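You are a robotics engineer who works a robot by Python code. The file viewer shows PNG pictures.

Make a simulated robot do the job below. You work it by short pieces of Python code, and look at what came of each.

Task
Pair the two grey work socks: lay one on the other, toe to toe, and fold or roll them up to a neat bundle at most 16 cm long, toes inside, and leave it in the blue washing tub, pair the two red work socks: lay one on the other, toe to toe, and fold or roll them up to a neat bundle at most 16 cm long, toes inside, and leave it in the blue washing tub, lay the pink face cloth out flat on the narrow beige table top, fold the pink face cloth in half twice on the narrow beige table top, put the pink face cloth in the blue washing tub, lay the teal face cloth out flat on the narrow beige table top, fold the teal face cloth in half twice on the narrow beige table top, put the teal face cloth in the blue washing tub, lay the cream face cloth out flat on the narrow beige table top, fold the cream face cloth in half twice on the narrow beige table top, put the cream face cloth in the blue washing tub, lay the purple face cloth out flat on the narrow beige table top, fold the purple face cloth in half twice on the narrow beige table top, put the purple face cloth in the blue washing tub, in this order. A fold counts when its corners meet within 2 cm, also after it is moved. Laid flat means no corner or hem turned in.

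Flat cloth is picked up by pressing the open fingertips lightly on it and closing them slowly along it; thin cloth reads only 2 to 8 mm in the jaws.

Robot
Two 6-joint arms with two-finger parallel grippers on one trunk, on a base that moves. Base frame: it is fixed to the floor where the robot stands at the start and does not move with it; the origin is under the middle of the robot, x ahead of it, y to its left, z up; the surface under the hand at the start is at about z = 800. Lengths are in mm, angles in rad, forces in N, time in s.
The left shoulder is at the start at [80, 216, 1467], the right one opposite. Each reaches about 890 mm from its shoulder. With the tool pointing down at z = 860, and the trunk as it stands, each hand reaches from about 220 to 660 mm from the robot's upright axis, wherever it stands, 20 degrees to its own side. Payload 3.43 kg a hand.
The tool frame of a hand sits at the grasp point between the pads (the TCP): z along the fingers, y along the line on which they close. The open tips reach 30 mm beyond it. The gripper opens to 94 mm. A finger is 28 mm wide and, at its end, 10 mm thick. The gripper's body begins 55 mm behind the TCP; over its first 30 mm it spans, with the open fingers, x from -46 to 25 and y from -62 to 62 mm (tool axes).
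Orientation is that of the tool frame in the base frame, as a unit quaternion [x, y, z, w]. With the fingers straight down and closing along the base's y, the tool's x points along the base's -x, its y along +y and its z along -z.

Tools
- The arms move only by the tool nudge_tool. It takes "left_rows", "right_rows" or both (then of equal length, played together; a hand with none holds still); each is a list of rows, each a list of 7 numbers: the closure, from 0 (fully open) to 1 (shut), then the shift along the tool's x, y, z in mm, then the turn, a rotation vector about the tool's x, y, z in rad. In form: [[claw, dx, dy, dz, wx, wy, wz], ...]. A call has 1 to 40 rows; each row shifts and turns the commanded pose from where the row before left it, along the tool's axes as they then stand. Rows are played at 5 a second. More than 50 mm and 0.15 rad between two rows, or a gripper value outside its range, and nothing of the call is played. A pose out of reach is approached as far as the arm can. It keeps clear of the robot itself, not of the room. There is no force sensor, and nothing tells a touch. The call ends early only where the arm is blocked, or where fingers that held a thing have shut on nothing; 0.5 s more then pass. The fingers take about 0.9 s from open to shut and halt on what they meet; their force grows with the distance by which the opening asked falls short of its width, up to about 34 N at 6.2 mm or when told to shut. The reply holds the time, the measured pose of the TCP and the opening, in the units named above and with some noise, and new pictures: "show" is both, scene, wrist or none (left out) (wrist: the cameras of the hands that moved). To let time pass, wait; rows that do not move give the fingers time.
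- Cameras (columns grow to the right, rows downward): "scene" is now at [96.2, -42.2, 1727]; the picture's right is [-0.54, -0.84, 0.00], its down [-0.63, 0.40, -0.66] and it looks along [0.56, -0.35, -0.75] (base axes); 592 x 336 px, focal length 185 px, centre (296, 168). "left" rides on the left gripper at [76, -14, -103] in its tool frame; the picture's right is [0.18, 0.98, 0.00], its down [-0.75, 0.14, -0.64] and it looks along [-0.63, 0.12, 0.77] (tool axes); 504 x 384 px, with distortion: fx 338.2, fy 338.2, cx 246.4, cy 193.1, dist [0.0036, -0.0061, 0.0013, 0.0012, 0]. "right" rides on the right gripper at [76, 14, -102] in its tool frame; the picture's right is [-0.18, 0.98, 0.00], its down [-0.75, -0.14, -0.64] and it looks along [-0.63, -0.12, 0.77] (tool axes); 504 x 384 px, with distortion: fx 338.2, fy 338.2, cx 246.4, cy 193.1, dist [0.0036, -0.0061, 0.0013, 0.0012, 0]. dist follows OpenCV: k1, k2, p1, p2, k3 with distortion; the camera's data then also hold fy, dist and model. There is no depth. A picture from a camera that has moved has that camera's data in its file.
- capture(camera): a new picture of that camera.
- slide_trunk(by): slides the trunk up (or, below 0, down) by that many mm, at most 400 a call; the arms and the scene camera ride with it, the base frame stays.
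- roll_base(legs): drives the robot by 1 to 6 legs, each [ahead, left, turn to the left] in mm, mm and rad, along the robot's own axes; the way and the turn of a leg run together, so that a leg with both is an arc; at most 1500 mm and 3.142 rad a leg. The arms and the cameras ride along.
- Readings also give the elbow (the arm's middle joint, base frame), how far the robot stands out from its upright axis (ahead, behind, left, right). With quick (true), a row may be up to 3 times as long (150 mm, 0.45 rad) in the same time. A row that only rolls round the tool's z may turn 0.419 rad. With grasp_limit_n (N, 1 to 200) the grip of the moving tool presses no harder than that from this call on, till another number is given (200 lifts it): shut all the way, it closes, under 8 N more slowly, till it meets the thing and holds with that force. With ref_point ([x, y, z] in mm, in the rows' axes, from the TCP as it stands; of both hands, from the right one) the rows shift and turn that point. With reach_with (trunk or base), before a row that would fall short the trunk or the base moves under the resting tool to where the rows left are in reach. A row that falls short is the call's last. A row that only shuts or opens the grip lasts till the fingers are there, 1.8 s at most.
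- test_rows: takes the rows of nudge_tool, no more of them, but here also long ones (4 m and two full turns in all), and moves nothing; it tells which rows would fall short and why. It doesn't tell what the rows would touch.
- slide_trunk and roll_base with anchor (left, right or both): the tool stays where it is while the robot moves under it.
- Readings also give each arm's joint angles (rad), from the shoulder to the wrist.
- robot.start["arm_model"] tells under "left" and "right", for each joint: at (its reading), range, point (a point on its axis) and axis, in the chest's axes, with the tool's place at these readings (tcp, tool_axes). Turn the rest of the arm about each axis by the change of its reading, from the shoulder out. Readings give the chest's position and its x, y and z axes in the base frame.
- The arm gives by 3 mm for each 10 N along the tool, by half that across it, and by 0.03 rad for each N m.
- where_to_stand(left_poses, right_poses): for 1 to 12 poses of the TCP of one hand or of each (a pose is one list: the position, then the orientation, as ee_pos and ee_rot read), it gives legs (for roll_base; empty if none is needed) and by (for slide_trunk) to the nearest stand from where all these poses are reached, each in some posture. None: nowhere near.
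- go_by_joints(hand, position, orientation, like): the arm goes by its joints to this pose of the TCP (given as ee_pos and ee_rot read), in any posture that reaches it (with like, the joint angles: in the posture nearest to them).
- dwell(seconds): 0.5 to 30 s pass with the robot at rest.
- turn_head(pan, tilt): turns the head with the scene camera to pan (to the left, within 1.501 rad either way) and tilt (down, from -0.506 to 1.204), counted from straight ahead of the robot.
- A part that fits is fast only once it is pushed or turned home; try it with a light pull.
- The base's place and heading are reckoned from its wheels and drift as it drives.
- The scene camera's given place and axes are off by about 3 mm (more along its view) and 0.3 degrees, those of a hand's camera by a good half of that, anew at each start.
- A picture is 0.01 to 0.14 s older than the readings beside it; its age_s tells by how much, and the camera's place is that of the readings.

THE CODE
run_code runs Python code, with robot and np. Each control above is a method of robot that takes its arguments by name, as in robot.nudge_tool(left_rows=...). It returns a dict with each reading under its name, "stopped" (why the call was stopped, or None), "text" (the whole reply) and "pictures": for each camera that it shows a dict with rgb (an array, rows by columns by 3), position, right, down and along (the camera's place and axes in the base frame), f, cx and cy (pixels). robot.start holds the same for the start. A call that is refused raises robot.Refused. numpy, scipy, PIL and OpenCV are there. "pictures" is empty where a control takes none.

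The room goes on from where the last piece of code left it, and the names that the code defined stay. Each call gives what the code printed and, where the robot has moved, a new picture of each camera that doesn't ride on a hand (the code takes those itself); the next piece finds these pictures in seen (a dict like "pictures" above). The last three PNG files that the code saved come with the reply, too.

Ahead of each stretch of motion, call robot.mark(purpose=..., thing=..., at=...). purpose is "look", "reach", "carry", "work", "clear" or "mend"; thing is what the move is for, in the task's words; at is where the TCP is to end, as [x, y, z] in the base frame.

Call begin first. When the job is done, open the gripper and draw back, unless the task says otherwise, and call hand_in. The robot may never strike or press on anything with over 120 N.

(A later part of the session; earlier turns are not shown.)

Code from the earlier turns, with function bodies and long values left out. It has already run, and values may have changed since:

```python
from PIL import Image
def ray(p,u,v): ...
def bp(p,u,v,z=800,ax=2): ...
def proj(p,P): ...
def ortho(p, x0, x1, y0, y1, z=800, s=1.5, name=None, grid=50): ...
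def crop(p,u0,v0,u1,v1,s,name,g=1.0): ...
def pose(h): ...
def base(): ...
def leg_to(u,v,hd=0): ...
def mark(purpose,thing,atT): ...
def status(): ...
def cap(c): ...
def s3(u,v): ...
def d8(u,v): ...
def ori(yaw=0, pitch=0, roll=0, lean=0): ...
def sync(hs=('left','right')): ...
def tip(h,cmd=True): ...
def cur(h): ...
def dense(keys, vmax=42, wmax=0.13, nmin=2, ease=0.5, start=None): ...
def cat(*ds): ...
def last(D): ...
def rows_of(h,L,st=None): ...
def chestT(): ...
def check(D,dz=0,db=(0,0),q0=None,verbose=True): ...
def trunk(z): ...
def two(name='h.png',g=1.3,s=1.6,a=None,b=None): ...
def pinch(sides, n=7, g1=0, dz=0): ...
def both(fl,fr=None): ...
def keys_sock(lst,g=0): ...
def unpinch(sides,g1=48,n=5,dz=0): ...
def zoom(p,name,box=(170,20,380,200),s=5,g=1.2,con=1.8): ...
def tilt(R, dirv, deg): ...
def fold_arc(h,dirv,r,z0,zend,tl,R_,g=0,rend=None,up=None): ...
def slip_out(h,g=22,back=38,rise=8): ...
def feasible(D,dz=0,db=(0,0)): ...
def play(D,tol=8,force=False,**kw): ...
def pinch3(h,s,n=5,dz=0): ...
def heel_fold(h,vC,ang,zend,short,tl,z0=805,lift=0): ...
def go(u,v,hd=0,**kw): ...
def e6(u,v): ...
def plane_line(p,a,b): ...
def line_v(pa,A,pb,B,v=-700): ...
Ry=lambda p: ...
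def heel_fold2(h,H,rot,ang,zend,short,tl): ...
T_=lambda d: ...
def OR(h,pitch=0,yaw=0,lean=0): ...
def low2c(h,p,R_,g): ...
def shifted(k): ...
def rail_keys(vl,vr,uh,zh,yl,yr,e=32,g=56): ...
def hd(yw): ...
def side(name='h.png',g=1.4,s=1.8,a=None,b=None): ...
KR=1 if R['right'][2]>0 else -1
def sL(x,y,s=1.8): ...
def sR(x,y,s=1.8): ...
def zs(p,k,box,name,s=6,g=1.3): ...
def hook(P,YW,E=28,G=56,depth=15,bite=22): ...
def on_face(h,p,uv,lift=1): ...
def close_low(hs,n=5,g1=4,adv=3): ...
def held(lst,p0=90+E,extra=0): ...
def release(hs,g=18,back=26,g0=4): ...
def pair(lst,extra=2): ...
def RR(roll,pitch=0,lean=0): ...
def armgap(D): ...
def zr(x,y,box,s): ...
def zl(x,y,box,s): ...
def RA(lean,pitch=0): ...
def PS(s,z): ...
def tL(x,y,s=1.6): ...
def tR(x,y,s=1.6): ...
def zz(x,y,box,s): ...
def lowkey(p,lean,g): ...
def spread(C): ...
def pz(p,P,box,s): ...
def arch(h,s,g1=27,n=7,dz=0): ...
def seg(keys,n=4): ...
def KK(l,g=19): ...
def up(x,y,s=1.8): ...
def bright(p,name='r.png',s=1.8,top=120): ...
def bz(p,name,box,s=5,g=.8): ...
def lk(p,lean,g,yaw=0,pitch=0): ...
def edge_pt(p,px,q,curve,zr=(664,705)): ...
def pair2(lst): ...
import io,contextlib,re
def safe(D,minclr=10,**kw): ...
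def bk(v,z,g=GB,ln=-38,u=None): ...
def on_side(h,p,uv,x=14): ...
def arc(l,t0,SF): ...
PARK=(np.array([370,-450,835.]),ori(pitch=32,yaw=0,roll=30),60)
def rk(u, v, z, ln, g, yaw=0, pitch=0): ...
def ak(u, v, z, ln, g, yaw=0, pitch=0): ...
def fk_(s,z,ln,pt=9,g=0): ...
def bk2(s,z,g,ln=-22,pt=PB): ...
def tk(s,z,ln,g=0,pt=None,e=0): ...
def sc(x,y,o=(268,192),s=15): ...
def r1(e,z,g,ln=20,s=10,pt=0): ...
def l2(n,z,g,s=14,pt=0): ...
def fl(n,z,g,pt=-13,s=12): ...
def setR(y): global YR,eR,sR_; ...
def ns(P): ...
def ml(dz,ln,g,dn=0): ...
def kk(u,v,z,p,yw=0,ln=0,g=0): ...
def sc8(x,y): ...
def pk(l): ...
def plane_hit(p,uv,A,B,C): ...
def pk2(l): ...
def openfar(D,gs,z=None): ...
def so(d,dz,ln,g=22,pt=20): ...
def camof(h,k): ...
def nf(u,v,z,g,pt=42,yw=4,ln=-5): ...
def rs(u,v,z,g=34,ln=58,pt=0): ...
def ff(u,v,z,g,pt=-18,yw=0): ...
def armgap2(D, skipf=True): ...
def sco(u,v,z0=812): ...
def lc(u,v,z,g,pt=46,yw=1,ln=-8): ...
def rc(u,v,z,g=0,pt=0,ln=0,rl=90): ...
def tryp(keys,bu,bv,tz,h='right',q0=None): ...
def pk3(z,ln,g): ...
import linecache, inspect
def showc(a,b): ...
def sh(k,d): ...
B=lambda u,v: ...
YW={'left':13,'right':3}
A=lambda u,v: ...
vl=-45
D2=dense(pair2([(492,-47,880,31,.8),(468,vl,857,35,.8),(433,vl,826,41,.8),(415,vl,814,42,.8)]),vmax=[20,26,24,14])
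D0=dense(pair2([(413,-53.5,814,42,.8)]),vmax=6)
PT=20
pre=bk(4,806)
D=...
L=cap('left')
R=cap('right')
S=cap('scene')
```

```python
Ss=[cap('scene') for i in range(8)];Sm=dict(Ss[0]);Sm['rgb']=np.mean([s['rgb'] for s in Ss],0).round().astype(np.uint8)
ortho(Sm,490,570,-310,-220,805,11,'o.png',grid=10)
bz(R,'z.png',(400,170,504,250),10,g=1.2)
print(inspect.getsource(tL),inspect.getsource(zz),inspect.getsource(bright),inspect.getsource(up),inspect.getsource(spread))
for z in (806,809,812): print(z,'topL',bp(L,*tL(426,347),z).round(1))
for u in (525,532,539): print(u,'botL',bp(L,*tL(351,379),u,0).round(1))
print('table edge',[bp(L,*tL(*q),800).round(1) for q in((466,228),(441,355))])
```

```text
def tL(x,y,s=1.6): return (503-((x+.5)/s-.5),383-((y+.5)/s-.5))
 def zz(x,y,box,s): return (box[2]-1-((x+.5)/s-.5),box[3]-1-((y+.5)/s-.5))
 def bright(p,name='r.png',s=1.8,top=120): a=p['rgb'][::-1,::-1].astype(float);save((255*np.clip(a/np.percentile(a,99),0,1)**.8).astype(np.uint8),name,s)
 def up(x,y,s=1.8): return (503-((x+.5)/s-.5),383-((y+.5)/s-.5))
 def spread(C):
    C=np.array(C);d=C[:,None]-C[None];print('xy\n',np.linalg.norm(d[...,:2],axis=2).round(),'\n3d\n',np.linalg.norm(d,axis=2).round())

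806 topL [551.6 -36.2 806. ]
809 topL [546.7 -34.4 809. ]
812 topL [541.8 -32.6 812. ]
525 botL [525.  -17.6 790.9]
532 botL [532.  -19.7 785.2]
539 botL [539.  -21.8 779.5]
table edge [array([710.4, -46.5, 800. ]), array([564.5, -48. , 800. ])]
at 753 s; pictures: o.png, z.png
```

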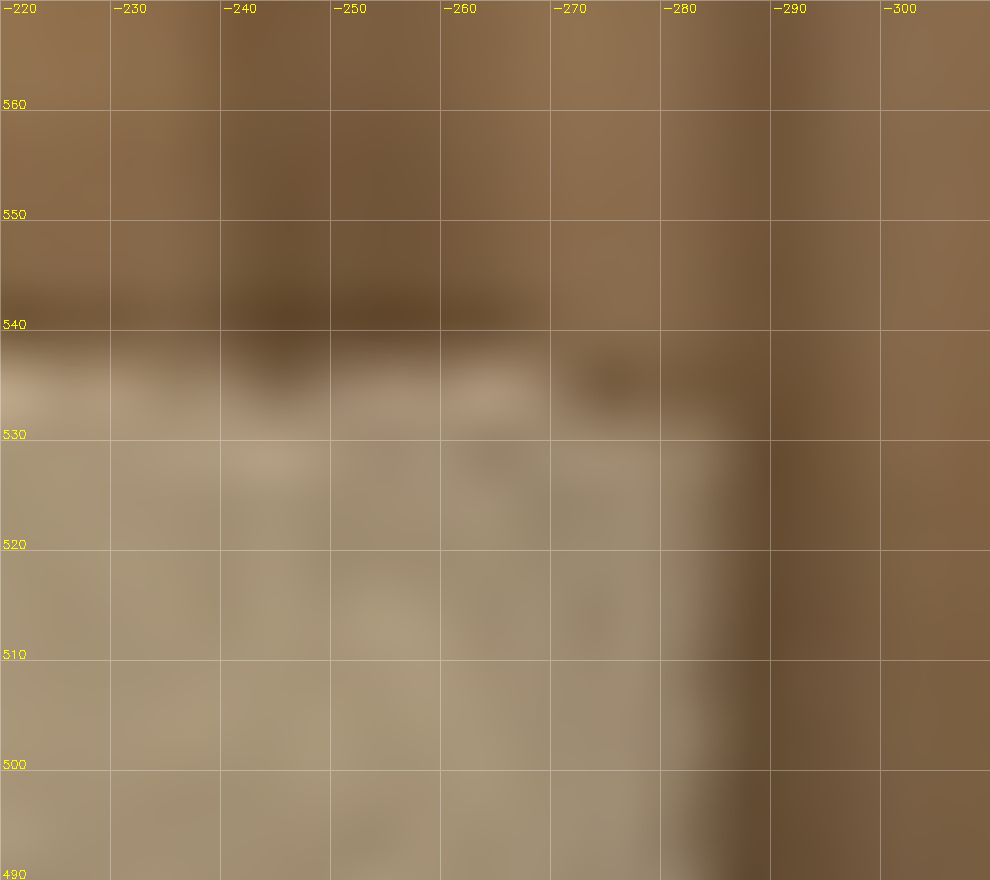

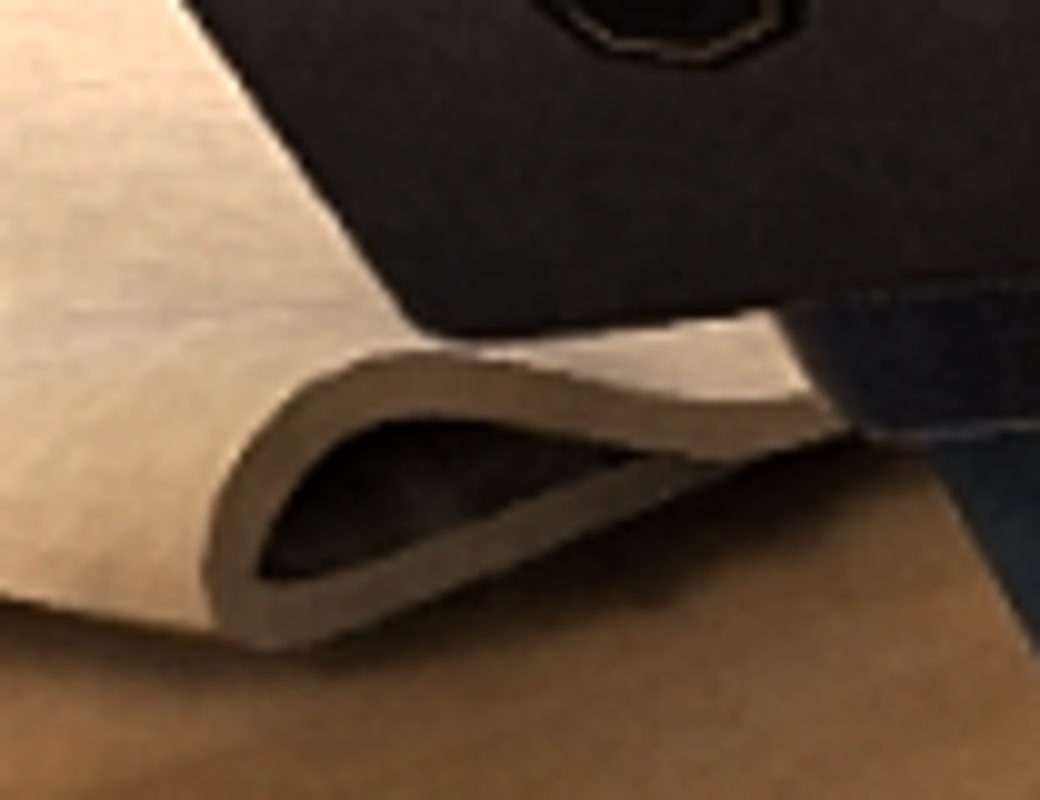

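```python
mark('work','cream face cloth',(450,-281,835))
D=dense({'right':[((410,-365,858),ori(pitch=20,roll=55),70),((447,-288,850),OR('right',2,-2),82),((448,-281,836),OR('right',-2,-2),82)]},vmax=[38,34,16],wmax=.14)
safe(D);R=cap('right');S=cap('scene');side();ortho(R,380,560,-320,-220,805,5,'o.png',grid=20)
```

```text
right 12 rows; ik err max 0.0 @ 2 clear (60, 'post', 20) @ 0 dq 0.13 
  qmin [-0.41 -0.58  0.    1.74 -0.1  -1.84 -1.14] qmax [ 0.06  0.07  0.    2.2   0.04 -1.07 -0.61]
armgap (182, 11)
right tip [ 447.6 -280.   836.1] err [-0.3  1.   0.1] 0.001 gap 82.1 t 756.1
at 756 s; pictures: scene, h.png, o.png
```

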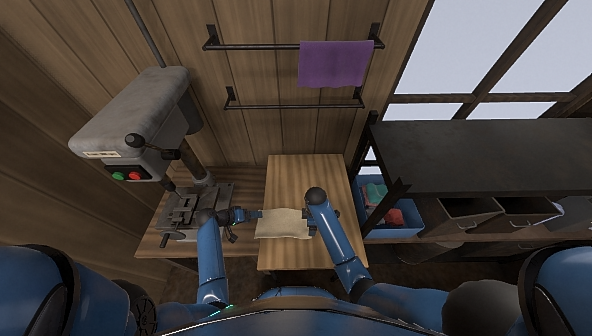

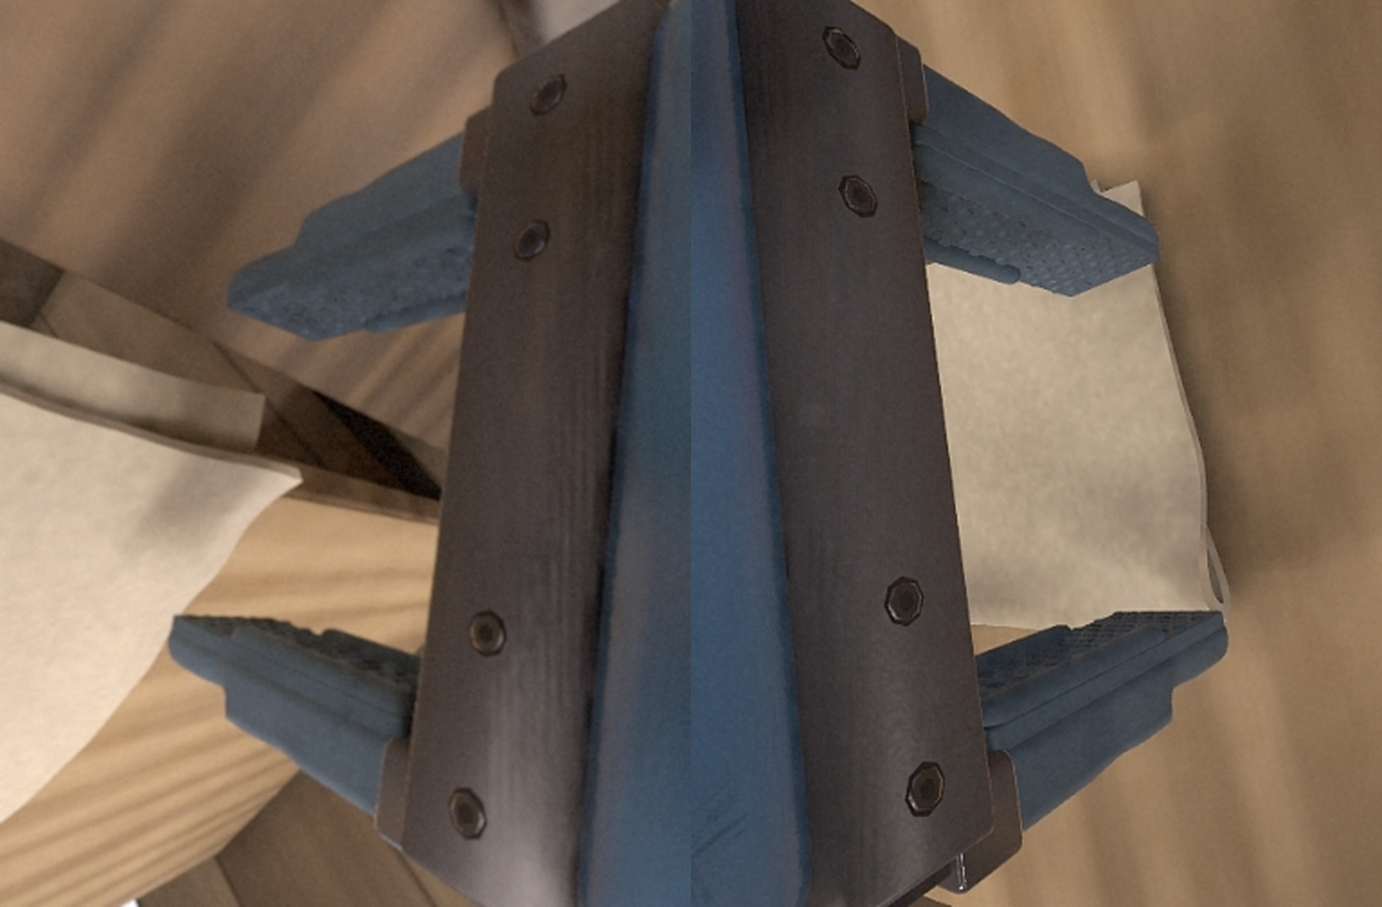

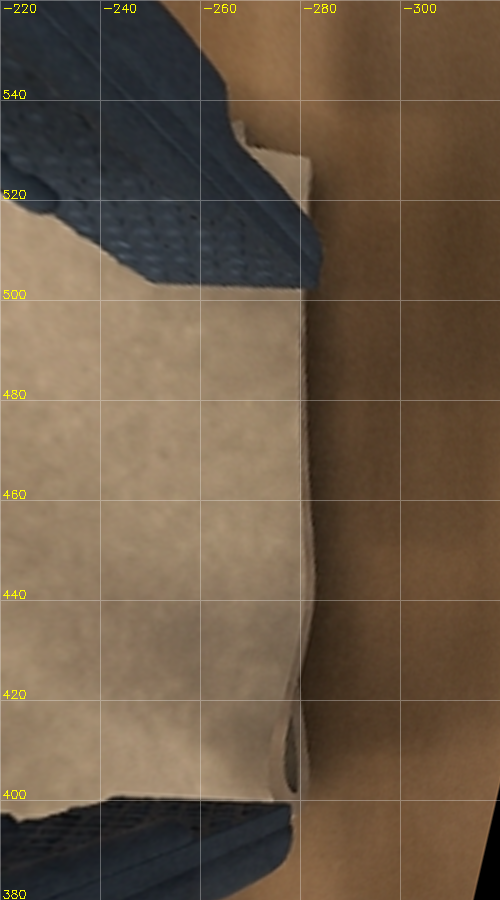

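```python
print('L1',bp(R,*sR(1096,181),804).round(1),'L2',bp(R,*sR(1137,180),806).round(1))
Rp=OR('right',-2,-2)
D=dense({'right':[((450,-280.5,819),Rp,82),((452,-280.5,810),Rp,82),((453.5,-280.5,802.6),Rp,82)]},vmax=[12,7,5])
safe(D);Ra=cap('right')
D={'right':[(np.array([453.5+6*f,-280.5,802.6]),Rp,82+12*f) for f in(.33,.67,1,1)]}
play(D);Rb=cap('right')
D=dense({'right':[((459.5,-280.5,815),Rp,94),((456,-288,840),OR('right',0,0),94)]},vmax=[8,20])
play(D);R=cap('right');L=cap('left');S=cap('scene')
Image.fromarray(np.hstack([ortho(x,380,560,-320,-220,805,4.6,grid=20) for x in(Ra,Rb,R)])).save('o.png');side()
```

```text
L1 [ 535.8 -267.9  804. ] L2 [ 527.8 -282.4  806. ]
right 6 rows; ik err max 0.0 @ 3 clear (83, 'table', 20) @ 5 dq 0.03 
  qmin [-0.4   0.07  0.    1.63  0.01 -1.82 -1.14] qmax [-0.4   0.08  0.    1.73  0.02 -1.74 -1.13]
armgap (173, 5)
right tip [ 452.7 -279.8  806.2] err [-1.1  0.6  3.6] 0.009 gap 81.7 t 757.6
right tip [ 458.6 -279.1  806. ] err [-1.2  1.2  3.4] 0.012 gap 93.6 t 758.5
right tip [ 455.1 -287.7  840.7] err [-1.   0.2  0.7] 0.005 gap 94.0 t 759.7
at 760 s; pictures: scene, o.png, h.png
```

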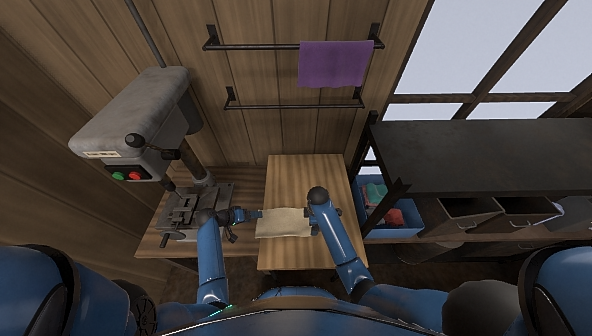

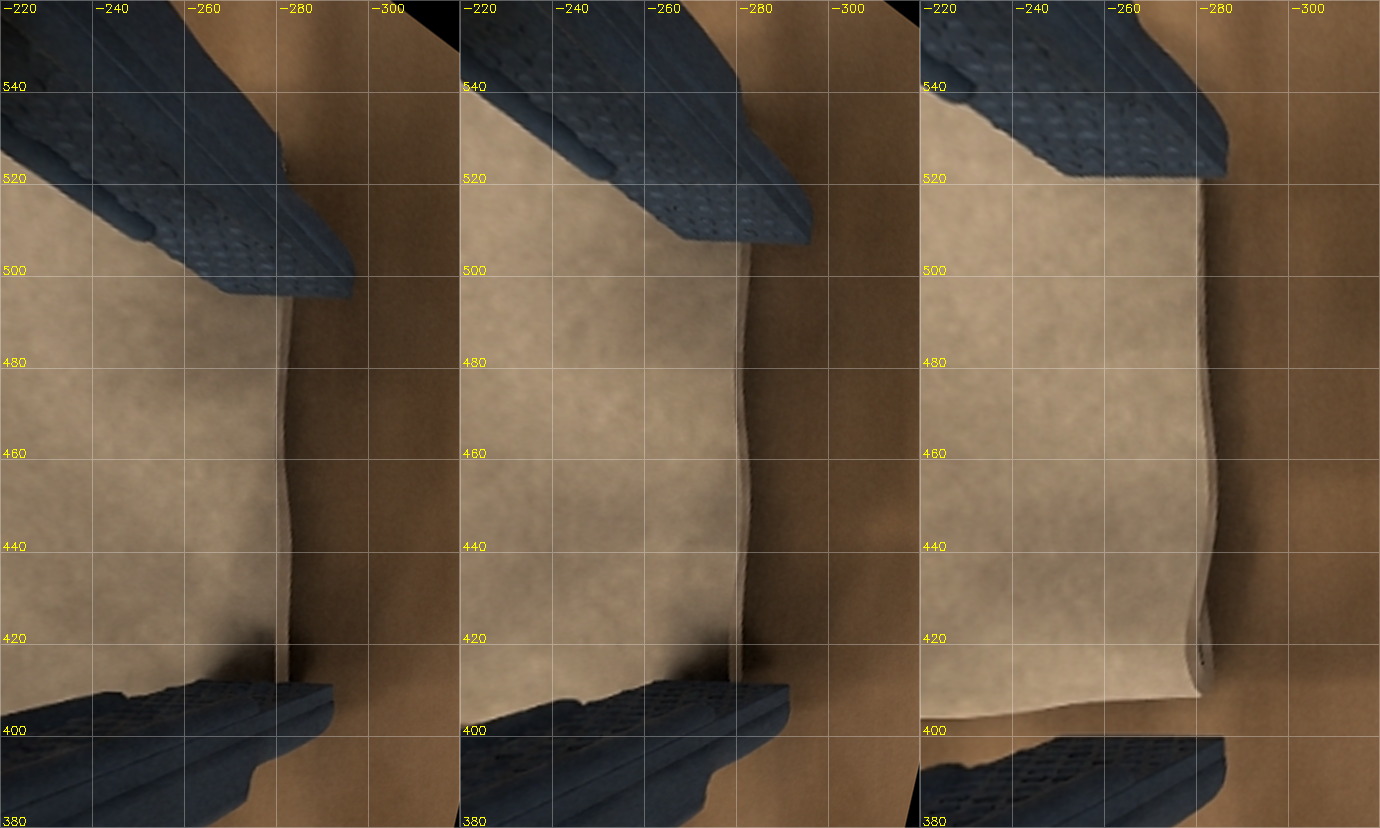

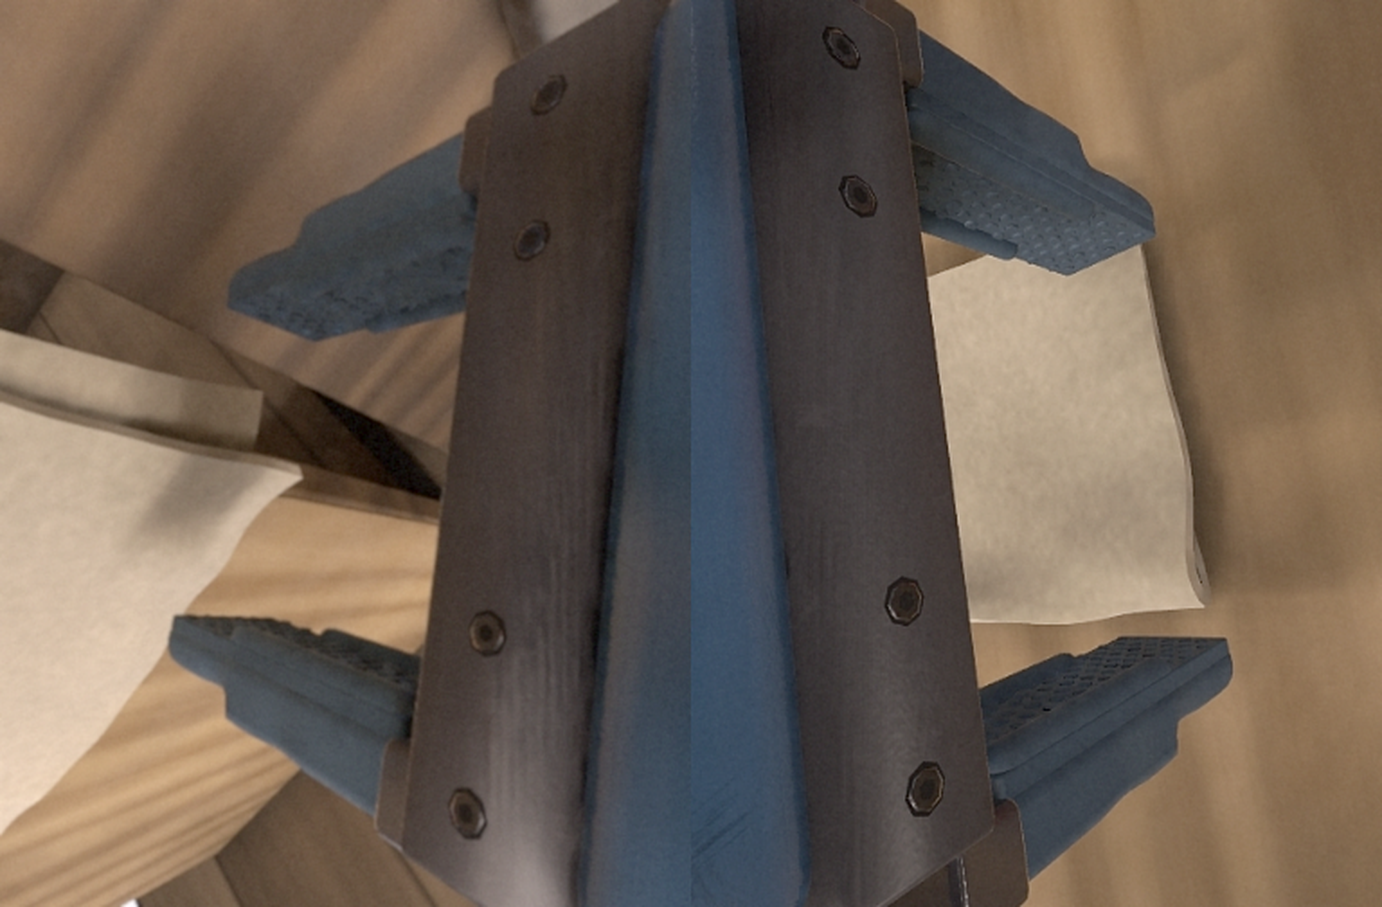

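```python
mark('clear','cream face cloth',(354,-450,860))
D=dense({'right':[((425,-322,850),ori(pitch=10,roll=78),66)]},vmax=30)
safe(D);R=cap('right');S=cap('scene');side();ortho(R,380,570,-320,-180,805,5,'o.png',grid=20);ortho(S,340,620,-340,20,808,2.6,'o2.png')
```

```text
right 4 rows; ik err max 0.0 @ 1 clear (113, 'post', 32) @ 2 dq 0.09 
  qmin [-0.38 -0.15  0.    1.81 -0.06 -1.81 -1.16] qmax [-0.37  0.03  0.    2.01 -0.01 -1.7  -1.01]
armgap (197, 0)
right tip [ 424.3 -321.4  850.8] err [-0.6  0.6  0.9] 0.004 gap 65.5 t 760.9
at 761 s; pictures: scene, h.png, o.png, o2.png
```

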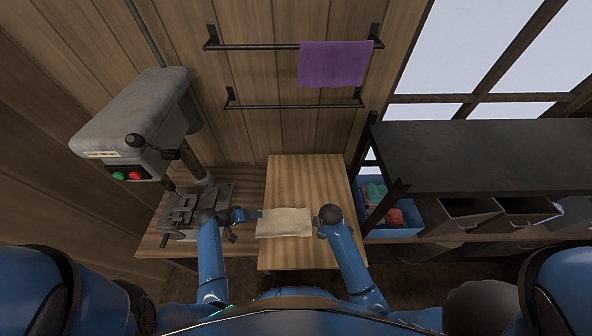

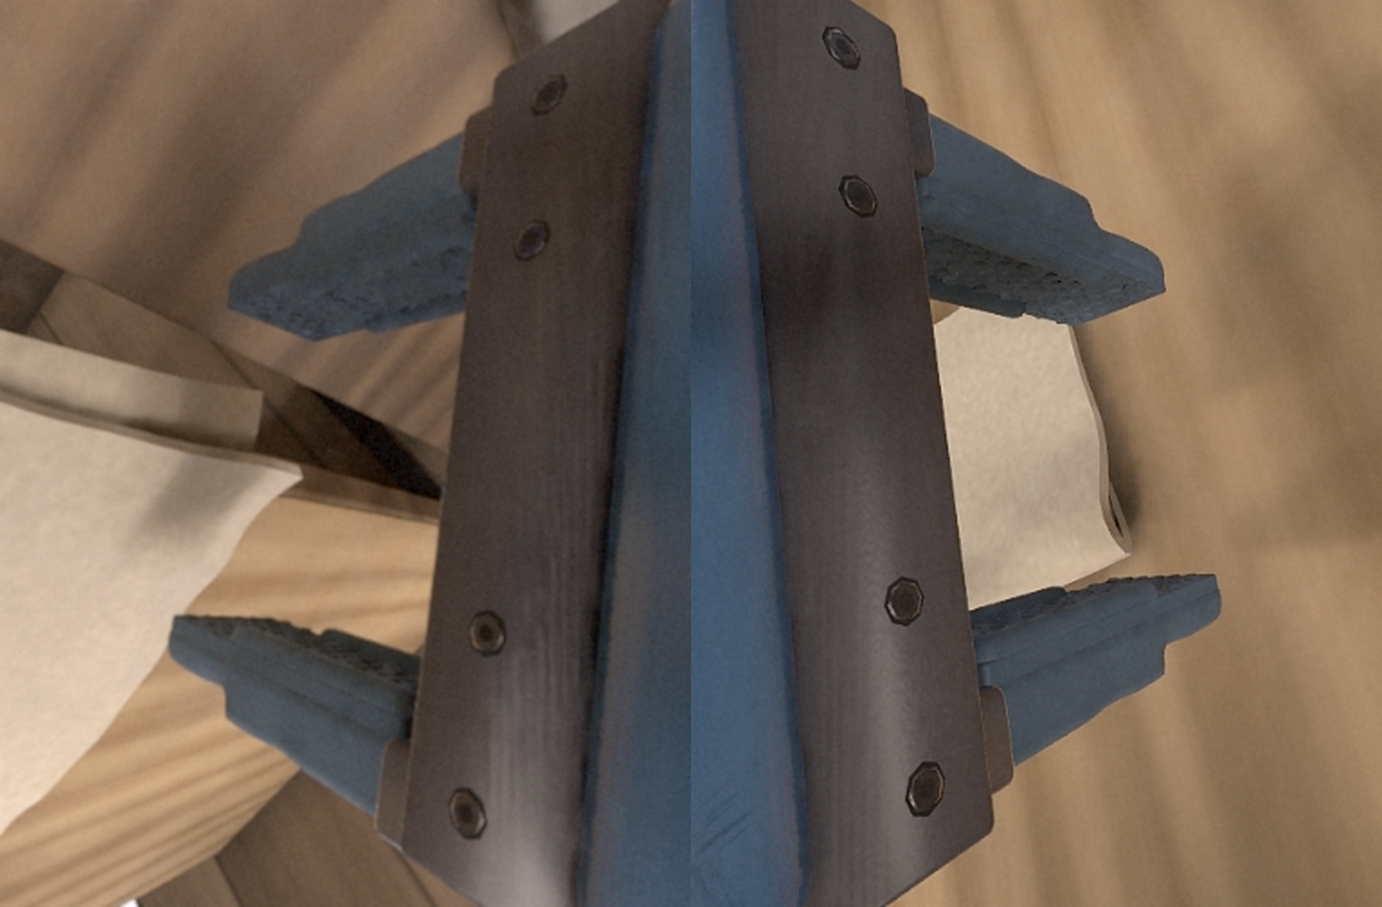

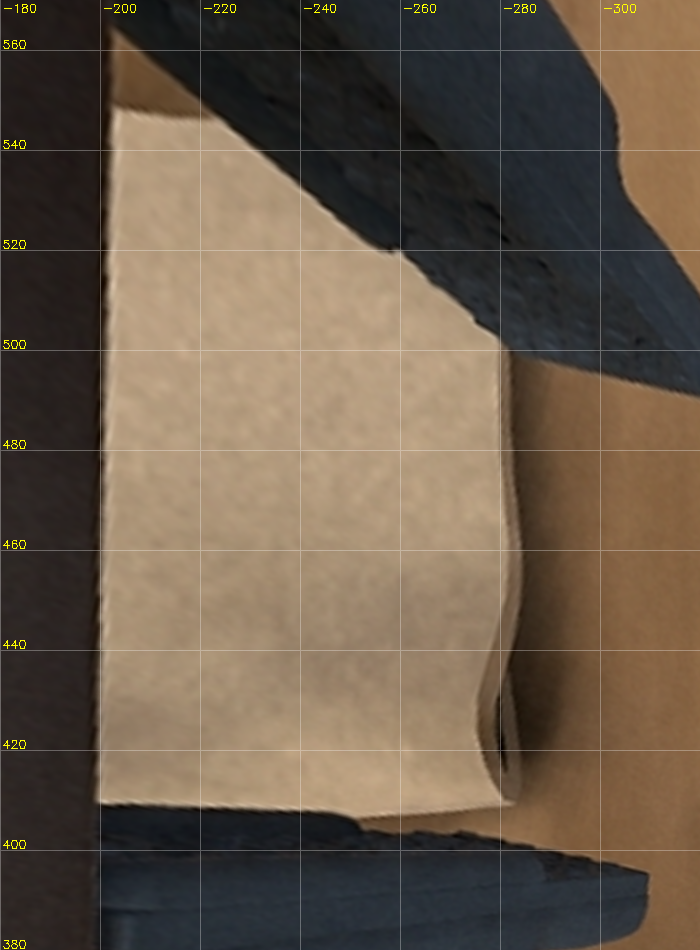

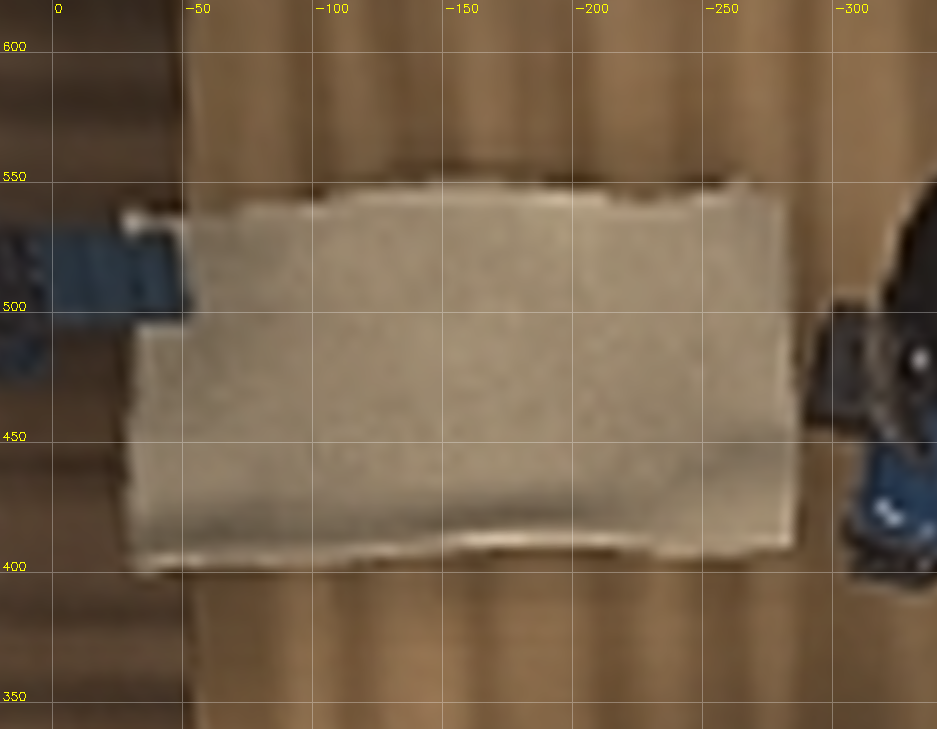

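```python
Ss=[cap('scene') for i in range(8)];Sm=dict(Ss[0]);Sm['rgb']=np.mean([s['rgb'] for s in Ss],0).round().astype(np.uint8)
ortho(Sm,490,570,-310,-220,805,11,'o.png',grid=10)
# visibility mask of the right camera: body + fingers in tool coordinates
Rc=cap('right');p0,R0=pose('right')
def occl(k,P,h='right',cam=None):
    # does the hand's own body or finger hide P? returns margin-like flag and pixel
    pn=k[0]-30*k[1][:,2];Rn=k[1];g=k[2]
    c=dict(Rc);M=Rn@R0.T;c['position']=pn+M@(Rc['position']-p0)
    for a in('right','down','along'):c[a]=M@Rc[a]
    uv=proj(c,P)[0]
    if not(5<uv[0]<499 and 5<uv[1]<379): return 'out',uv
    o=Rn.T@(c['position']-pn);e=Rn.T@(np.array(P)-pn)
    X=o+np.linspace(0,1,400)[:,None]*(e-o)
    body=((X[:,0]>-48)&(X[:,0]<27)&(abs(X[:,1])<64)&(X[:,2]<-53)&(X[:,2]>-120)).any()
    fing=((abs(X[:,0])<17)&(abs(X[:,1])>g/2-2)&(abs(X[:,1])<g/2+24)&(X[:,2]<32)&(X[:,2]>-56)).any()
    return ('body' if body else 'finger' if fing else 'ok'),uv
print(occl(cur('right'),(542,-282,805)),occl(PARK,(542,-282,805)),occl(cur('right'),(480,-282,805)))
def hid_by_left(kl,a,b):
    pn=kl[0]-30*kl[1][:,2];Rn=kl[1];X=(np.array(a)+np.linspace(0,1,300)[:,None]*(np.array(b)-np.array(a))-pn)@Rn
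    body=((X[:,0]>-48)&(X[:,0]<27)&(abs(X[:,1])<64)&(X[:,2]<-53)&(X[:,2]>-130)).any()
    fing=((abs(X[:,0])<15)&(abs(X[:,1])<22)&(X[:,2]<30)&(X[:,2]>-56)).any()
    camr=(np.linalg.norm(X-[78,-14,-104],axis=1)<24).any()
    return body or fing or camr
YF=1.5;t0_=np.array([490,-47.,810]);KE=arc([(187,63,37),(203,41,43),(211,22.5,45)],t0_,197);fin=(KE[-1][0]+[0,-36,14],ori(yaw=YF,lean=36,pitch=PT),24)
res=[]
import itertools
for u,v,z,pt,yw,rl in itertools.product((350,380),(-420,-450,-480),(825,845),(35,45,55),(10,25,40),(0,30,60,90)):
    k=(np.array([u,v,z],float),ori(pitch=pt,yaw=yw,roll=rl),80)
    if all(occl(k,P)[0]=='ok' for P in((542,-282,805),(551,-266,804),(540,-270,835))):
        cp=k[0]-30*k[1][:,2]+k[1]@[76,14,-102]
        res.append((u,v,z,pt,yw,rl,[bool(hid_by_left(KE[-1],cp,P)) for P in((542,-282,805),(551,-266,804),(540,-270,835))],cp.round()))
print(len(res))
for x in res:
    if not any(x[6][:2]): print(x)
```

```text
350, -480, 825, 55, 40, 90, [False, False, True], array([ 310., -613.,  889.]))
(350, -480, 845, 35, 25, 60, [False, False, True], array([ 269., -583.,  924.]))
(350, -480, 845, 35, 40, 30, [False, False, True], array([ 263., -587.,  911.]))
(350, -480, 845, 45, 10, 30, [False, False, True], array([ 212., -531.,  887.]))
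(350, -480, 845, 45, 25, 30, [False, False, True], array([ 230., -565.,  887.]))
(350, -480, 845, 45, 25, 60, [False, False, True], array([ 258., -588.,  903.]))
(350, -480, 845, 45, 40, 0, [False, False, True], array([ 228., -564.,  885.]))
(350, -480, 845, 45, 40, 30, [False, False, True], array([ 256., -593.,  887.]))
(350, -480, 845, 45, 40, 90, [False, False, True], array([ 320., -605.,  928.]))
(350, -480, 845, 55, 10, 60, [False, False, True], array([ 225., -562.,  880.]))
(350, -480, 845, 55, 10, 90, [False, False, True], array([ 249., -575.,  909.]))
(350, -480, 845, 55, 25, 30, [False, False, True], array([ 225., -567.,  861.]))
(350, -480, 845, 55, 25, 60, [False, False, True], array([ 251., -591.,  880.]))
(350, -480, 845, 55, 40, 0, [False, False, True], array([ 225., -567.,  858.]))
(350, -480, 845, 55, 40, 30, [False, False, True], array([ 252., -596.,  861.]))
(350, -480, 845, 55, 40, 60, [False, False, True], array([ 283., -613.,  880.]))
(350, -480, 845, 55, 40, 90, [False, False, True], array([ 310., -613.,  909.]))
(380, -420, 825, 35, 40, 30, [False, False, True], array([ 293., -527.,  891.]))
(380, -420, 825, 45, 10, 30, [False, False, True], array([ 242., -471.,  867.]))
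(380, -420, 825, 45, 25, 0, [False, False, True], array([ 241., -469.,  865.]))
(380, -420, 825, 45, 25, 30, [False, False, True], array([ 260., -505.,  867.]))
(380, -420, 825, 45, 25, 60, [False, False, True], array([ 288., -528.,  883.]))
(380, -420, 825, 45, 40, 0, [False, False, True], array([ 258., -504.,  865.]))
(380, -420, 825, 45, 40, 30, [False, False, True], array([ 286., -533.,  867.]))
(380, -420, 825, 45, 40, 90, [False, False, True], array([ 350., -545.,  908.]))
(380, -420, 825, 55, 10, 30, [False, False, True], array([ 237., -472.,  841.]))
(380, -420, 825, 55, 10, 60, [False, False, True], array([ 255., -502.,  860.]))
(380, -420, 825, 55, 25, 30, [False, False, True], array([ 255., -507.,  841.]))
(380, -420, 825, 55, 25, 60, [False, False, True], array([ 281., -531.,  860.]))
(380, -420, 825, 55, 40, 0, [False, False, True], array([ 255., -507.,  838.]))
(380, -420, 825, 55, 40, 30, [False, False, True], array([ 282., -536.,  841.]))
(380, -420, 825, 55, 40, 90, [False, False, True], array([ 340., -553.,  889.]))
(380, -420, 845, 45, 40, 30, [False, False, True], array([ 286., -533.,  887.]))
(380, -420, 845, 55, 10, 30, [False, False, True], array([ 237., -472.,  861.]))
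(380, -420, 845, 55, 10, 60, [False, False, True], array([ 255., -502.,  880.]))
(380, -420, 845, 55, 25, 0, [False, False, True], array([ 237., -471.,  858.]))
(380, -420, 845, 55, 25, 30, [False, False, True], array([ 255., -507.,  861.]))
(380, -420, 845, 55, 25, 60, [False, False, True], array([ 281., -531.,  880.]))
(380, -420, 845, 55, 40, 0, [False, False, True], array([ 255., -507.,  858.]))
(380, -420, 845, 55, 40, 30, [False, False, True], array([ 282., -536.,  861.]))
(380, -420, 845, 55, 40, 60, [False, False, True], array([ 313., -553.,  880.]))
(380, -420, 845, 55, 40, 90, [False, False, True], array([ 340., -553.,  909.]))
(380, -450, 825, 35, 25, 60, [False, False, True], array([ 299., -553.,  904.]))
(380, -450, 825, 35, 40, 90, [False, False, True], array([ 362., -564.,  925.]))
(380, -450, 825, 45, 25, 30, [False, False, True], array([ 260., -535.,  867.]))
(380, -450, 825, 45, 25, 60, [False, False, True], array([ 288., -558.,  883.]))
(380, -450, 825, 45, 40, 0, [False, False, True], array([ 258., -534.,  865.]))
(380, -450, 825, 45, 40, 30, [False, False, True], array([ 286., -563.,  867.]))
(380, -450, 825, 45, 40, 90, [False, False, True], array([ 350., -575.,  908.]))
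(380, -450, 825, 55, 10, 60, [False, False, True], array([ 255., -532.,  860.]))
(380, -450, 825, 55, 25, 30, [False, False, True], array([ 255., -537.,  841.]))
(380, -450, 825, 55, 25, 60, [False, False, True], array([ 281., -561.,  860.]))
(380, -450, 825, 55, 40, 0, [False, False, True], array([ 255., -537.,  838.]))
(380, -450, 825, 55, 40, 30, [False, False, True], array([ 282., -566.,  841.]))
(380, -450, 825, 55, 40, 60, [False, False, True], array([ 313., -583.,  860.]))
(380, -450, 825, 55, 40, 90, [False, False, True], array([ 340., -583.,  889.]))
(380, -450, 845, 35, 40, 30, [False, False, True], array([ 293., -557.,  911.]))
(380, -450, 845, 45, 25, 30, [False, False, True], array([ 260., -535.,  887.]))
(380, -450, 845, 45, 25, 60, [False, False, True], array([ 288., -558.,  903.]))
(380, -450, 845, 45, 40, 0, [False, False, True], array([ 258., -534.,  885.]))
(380, -450, 845, 45, 40, 30, [False, False, True], array([ 286., -563.,  887.]))
(380, -450, 845, 45, 40, 90, [False, False, True], array([ 350., -575.,  928.]))
(380, -450, 845, 55, 10, 60, [False, False, True], array([ 255., -532.,  880.]))
(380, -450, 845, 55, 25, 30, [False, False, True], array([ 255., -537.,  861.]))
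(380, -450, 845, 55, 25, 60, [False, False, True], array([ 281., -561.,  880.]))
(380, -450, 845, 55, 40, 0, [False, False, True], array([ 255., -537.,  858.]))
(380, -450, 845, 55, 40, 30, [False, False, True], array([ 282., -566.,  861.]))
(380, -450, 845, 55, 40, 60, [False, False, True], array([ 313., -583.,  880.]))
(380, -450, 845, 55, 40, 90, [False, False, True], array([ 340., -583.,  909.]))
(380, -480, 825, 35, 40, 90, [False, False, True], array([ 362., -594.,  925.]))
(380, -480, 825, 45, 25, 30, [False, False, True], array([ 260., -565.,  867.]))
(380, -480, 825, 45, 25, 60, [False, False, True], array([ 288., -588.,  883.]))
(380, -480, 825, 45, 40, 0, [False, False, True], array([ 258., -564.,  865.]))
(380, -480, 825, 45, 40, 30, [False, False, True], array([ 286., -593.,  867.]))
(380, -480, 825, 45, 40, 90, [False, False, True], array([ 350., -605.,  908.]))
(380, -480, 825, 55, 10, 0, [False, False, True], array([ 228., -493.,  838.]))
(380, -480, 825, 55, 10, 90, [False, False, True], array([ 279., -575.,  889.]))
(380, -480, 825, 55, 25, 30, [False, False, True], array([ 255., -567.,  841.]))
(380, -480, 825, 55, 25, 60, [False, False, True], array([ 281., -591.,  860.]))
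(380, -480, 825, 55, 40, 0, [False, False, True], array([ 255., -567.,  838.]))
(380, -480, 825, 55, 40, 30, [False, False, True], array([ 282., -596.,  841.]))
(380, -480, 825, 55, 40, 60, [False, False, True], array([ 313., -613.,  860.]))
(380, -480, 825, 55, 40, 90, [False, False, True], array([ 340., -613.,  889.]))
(380, -480, 845, 35, 40, 0, [False, False, True], array([ 265., -558.,  910.]))
(380, -480, 845, 35, 40, 30, [False, False, True], array([ 293., -587.,  911.]))
(380, -480, 845, 45, 25, 30, [False, False, True], array([ 260., -565.,  887.]))
(380, -480, 845, 45, 25, 60, [False, False, True], array([ 288., -588.,  903.]))
(380, -480, 845, 45, 40, 0, [False, False, True], array([ 258., -564.,  885.]))
(380, -480, 845, 45, 40, 30, [False, False, True], array([ 286., -593.,  887.]))
(380, -480, 845, 45, 40, 90, [False, False, True], array([ 350., -605.,  928.]))
(380, -480, 845, 55, 10, 0, [False, False, True], array([ 228., -493.,  858.]))
(380, -480, 845, 55, 10, 60, [False, False, True], array([ 255., -562.,  880.]))
(380, -480, 845, 55, 10, 90, [False, False, True], array([ 279., -575.,  909.]))
(380, -480, 845, 55, 25, 30, [False, False, True], array([ 255., -567.,  861.]))
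(380, -480, 845, 55, 25, 60, [False, False, True], array([ 281., -591.,  880.]))
(380, -480, 845, 55, 40, 0, [False, False, True], array([ 255., -567.,  858.]))
(380, -480, 845, 55, 40, 30, [False, False, True], array([ 282., -596.,  861.]))
(380, -480, 845, 55, 40, 60, [False, False, True], array([ 313., -613.,  880.]))
(380, -480, 845, 55, 40, 90, [False, False, True], array([ 340., -613.,  909.]))
at 761 s; pictures: o.png
```

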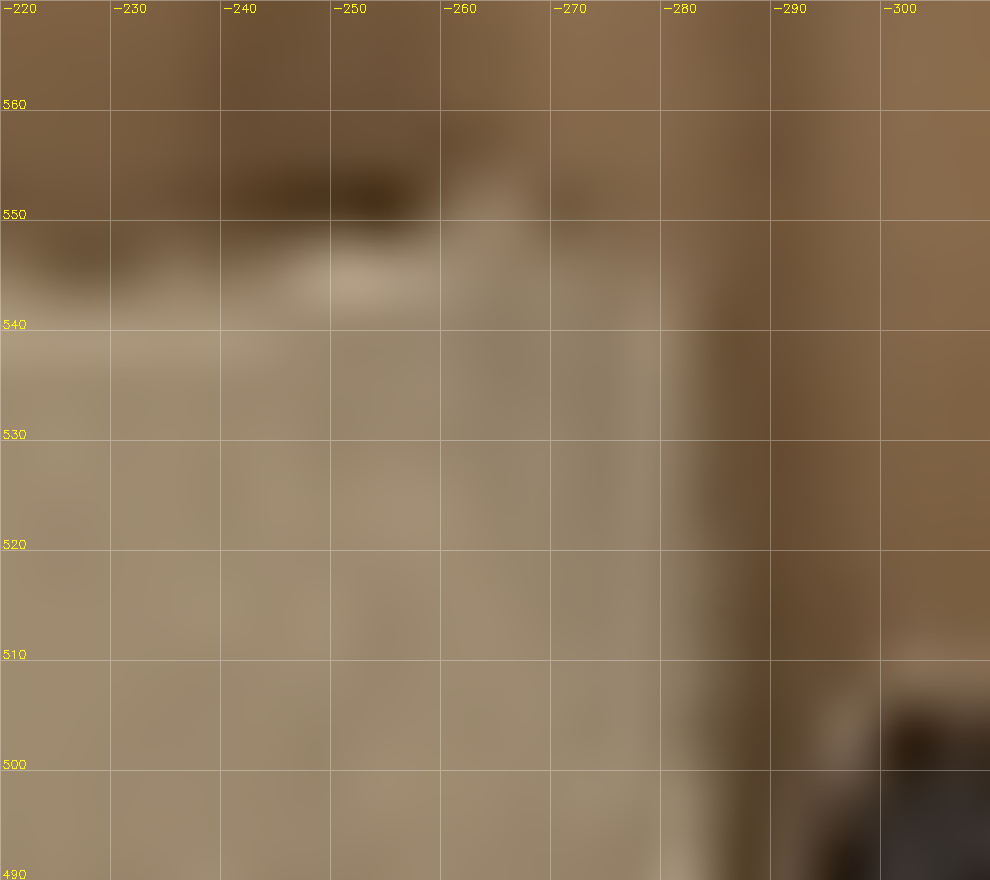

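```python
LP=[KE[0],KE[1],KE[2],fin]
qL=None
good=[]
for x in res:
    if any(x[6][:2]): continue
    k=(np.array(x[:3],float),ori(pitch=x[3],yaw=x[4],roll=x[5]),80)
    Dr=dense({'right':[k]},vmax=38,wmax=.14)
    if feasible(Dr)>1: continue
    f=io.StringIO()
    with contextlib.redirect_stdout(f): check(Dr)
    cl_=int(re.findall(r'clear \((-?\d+)',f.getvalue())[0])
    if cl_<14: continue
    Lk=seg([cur('left'),(np.array([490,-150,905.]),ori(lean=10,pitch=20),0)]+LP,2)
    ag=armgap({'left':Lk,'right':[k]*len(Lk)})
    if ag[0]<14: continue
    tr=robot.test_rows(right_rows=rows_of('right',Dr['right'])[0])['text']
    if 'every row' in tr: good.append(x);print(x[:6],x[7],cl_,ag,len(Dr['right']))
```

```text
(350, -420, 825, 45, 10, 30) [ 212. -471.  867.] 55 (54, 8) 8
(380, -420, 825, 45, 10, 30) [ 242. -471.  867.] 46 (31, 8) 8
at 761 s; pictures: scene
```

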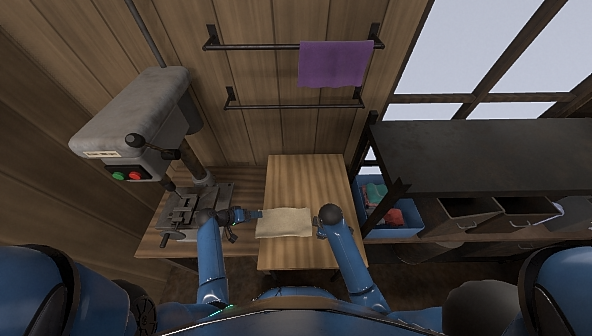

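```python
L=cap('left')
for q in((335,440),(315,510),(295,585)):
    o,d_=ray(L,*tL(*q));ts=np.linspace(60,260,800);X=o+ts[:,None]*d_
    for ln_ in(28,31):
        m=(X[:,2]<803);e=np.abs(np.hypot(X[:,1]+49,X[:,2]-804)-ln_)+1e3*~m;print(q,ln_,X[e.argmin()].round(1),end='; ')
    print()
YF=2.8;PT=20;UB=490;GB=84
VIEW=(np.array([380,-420,837.]),ori(pitch=45,yaw=10,roll=30),74)
DL=dense({'left':[bk(-10,780),bk(-26,766),bk(-37,767),bk(-36.5,781),bk(-38,792),bk(-42.5,800.5),bk(-45.5,803.5)]},vmax=[20,14,10,10,9,8,6])
n=len(DL['left']);DR=dense({'right':[VIEW]},vmax=30,wmax=.12);DR['right']+=[DR['right'][-1]]*(n-len(DR['right']))
D={**DL,**DR};check(D);print(n,len(DR['right']),armgap(D),occl(VIEW,(543,-281,805)),occl(VIEW,(551,-265,804)))
print(robot.test_rows(left_rows=rows_of('left',D['left'])[0],right_rows=rows_of('right',D['right'])[0])['text'])
```

```text
(335, 440) 28 [494.5 -20.2 792.6]; (335, 440) 31 [492.9 -19.6 794.1]; 
(315, 510) 28 [468.4 -22.4 793.1]; (315, 510) 31 [476.8 -26.8 782.4]; 
(295, 585) 28 [452.1 -28.1 785.4]; (295, 585) 31 [456.1 -30.9 778.8]; 
left 10 rows; ik err max 0.0 @ 9 clear (49, 'drilltab', 17) @ 2 dq 0.08 
  qmin [ 0.19 -0.15  0.    1.61  0.69 -1.43 -0.24] qmax [ 0.34 -0.11  0.    1.75  0.72 -1.27 -0.09]
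right 10 rows; ik err max 0.0 @ 6 clear (58, 'table', 30) @ 8 dq 0.14 
  qmin [-0.35 -0.68  0.    2.04 -0.05 -1.65 -1.07] qmax [ 0.17 -0.19  0.    2.16  0.38 -0.71 -0.88]
10 10 (243, 0) ('ok', array([310.39644677, 176.04564642])) ('ok', array([318.40564257, 179.68952739]))
every row is in reach
at 761 s; pictures: scene
```

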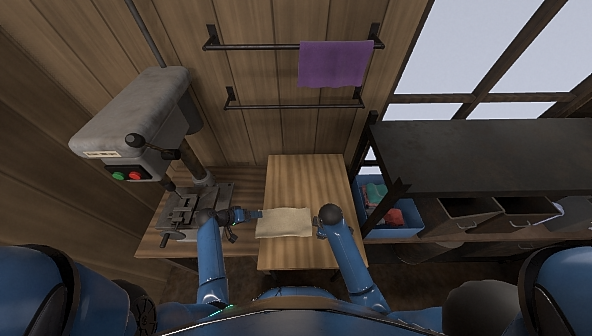

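```python
mark('reach','cream face cloth',(482,-60,850))
safe(D);L=cap('left');R=cap('right');S=cap('scene');two();bz(L,'z.png',(130,60,400,260),4);bz(R,'z2.png',(270,130,380,220),9,g=1.1)
```

```text
left 10 rows; ik err max 0.0 @ 9 clear (49, 'drilltab', 17) @ 2 dq 0.08 
  qmin [ 0.19 -0.15  0.    1.61  0.69 -1.43 -0.24] qmax [ 0.34 -0.11  0.    1.75  0.72 -1.27 -0.09]
right 10 rows; ik err max 0.0 @ 6 clear (58, 'table', 30) @ 8 dq 0.14 
  qmin [-0.35 -0.68  0.    2.04 -0.05 -1.65 -1.07] qmax [ 0.17 -0.19  0.    2.16  0.38 -0.71 -0.88]
armgap (243, 0)
left tip [490.6 -71.2 825.2] err [-0.7  2.6 -0.4] 0.005 gap 72.4 t 763.2
right tip [ 378.8 -419.4  836.9] err [-1.3  0.6 -0.1] 0.007 gap 73.4 t 763.2
at 763 s; pictures: scene, h.png, z.png, z2.png
```

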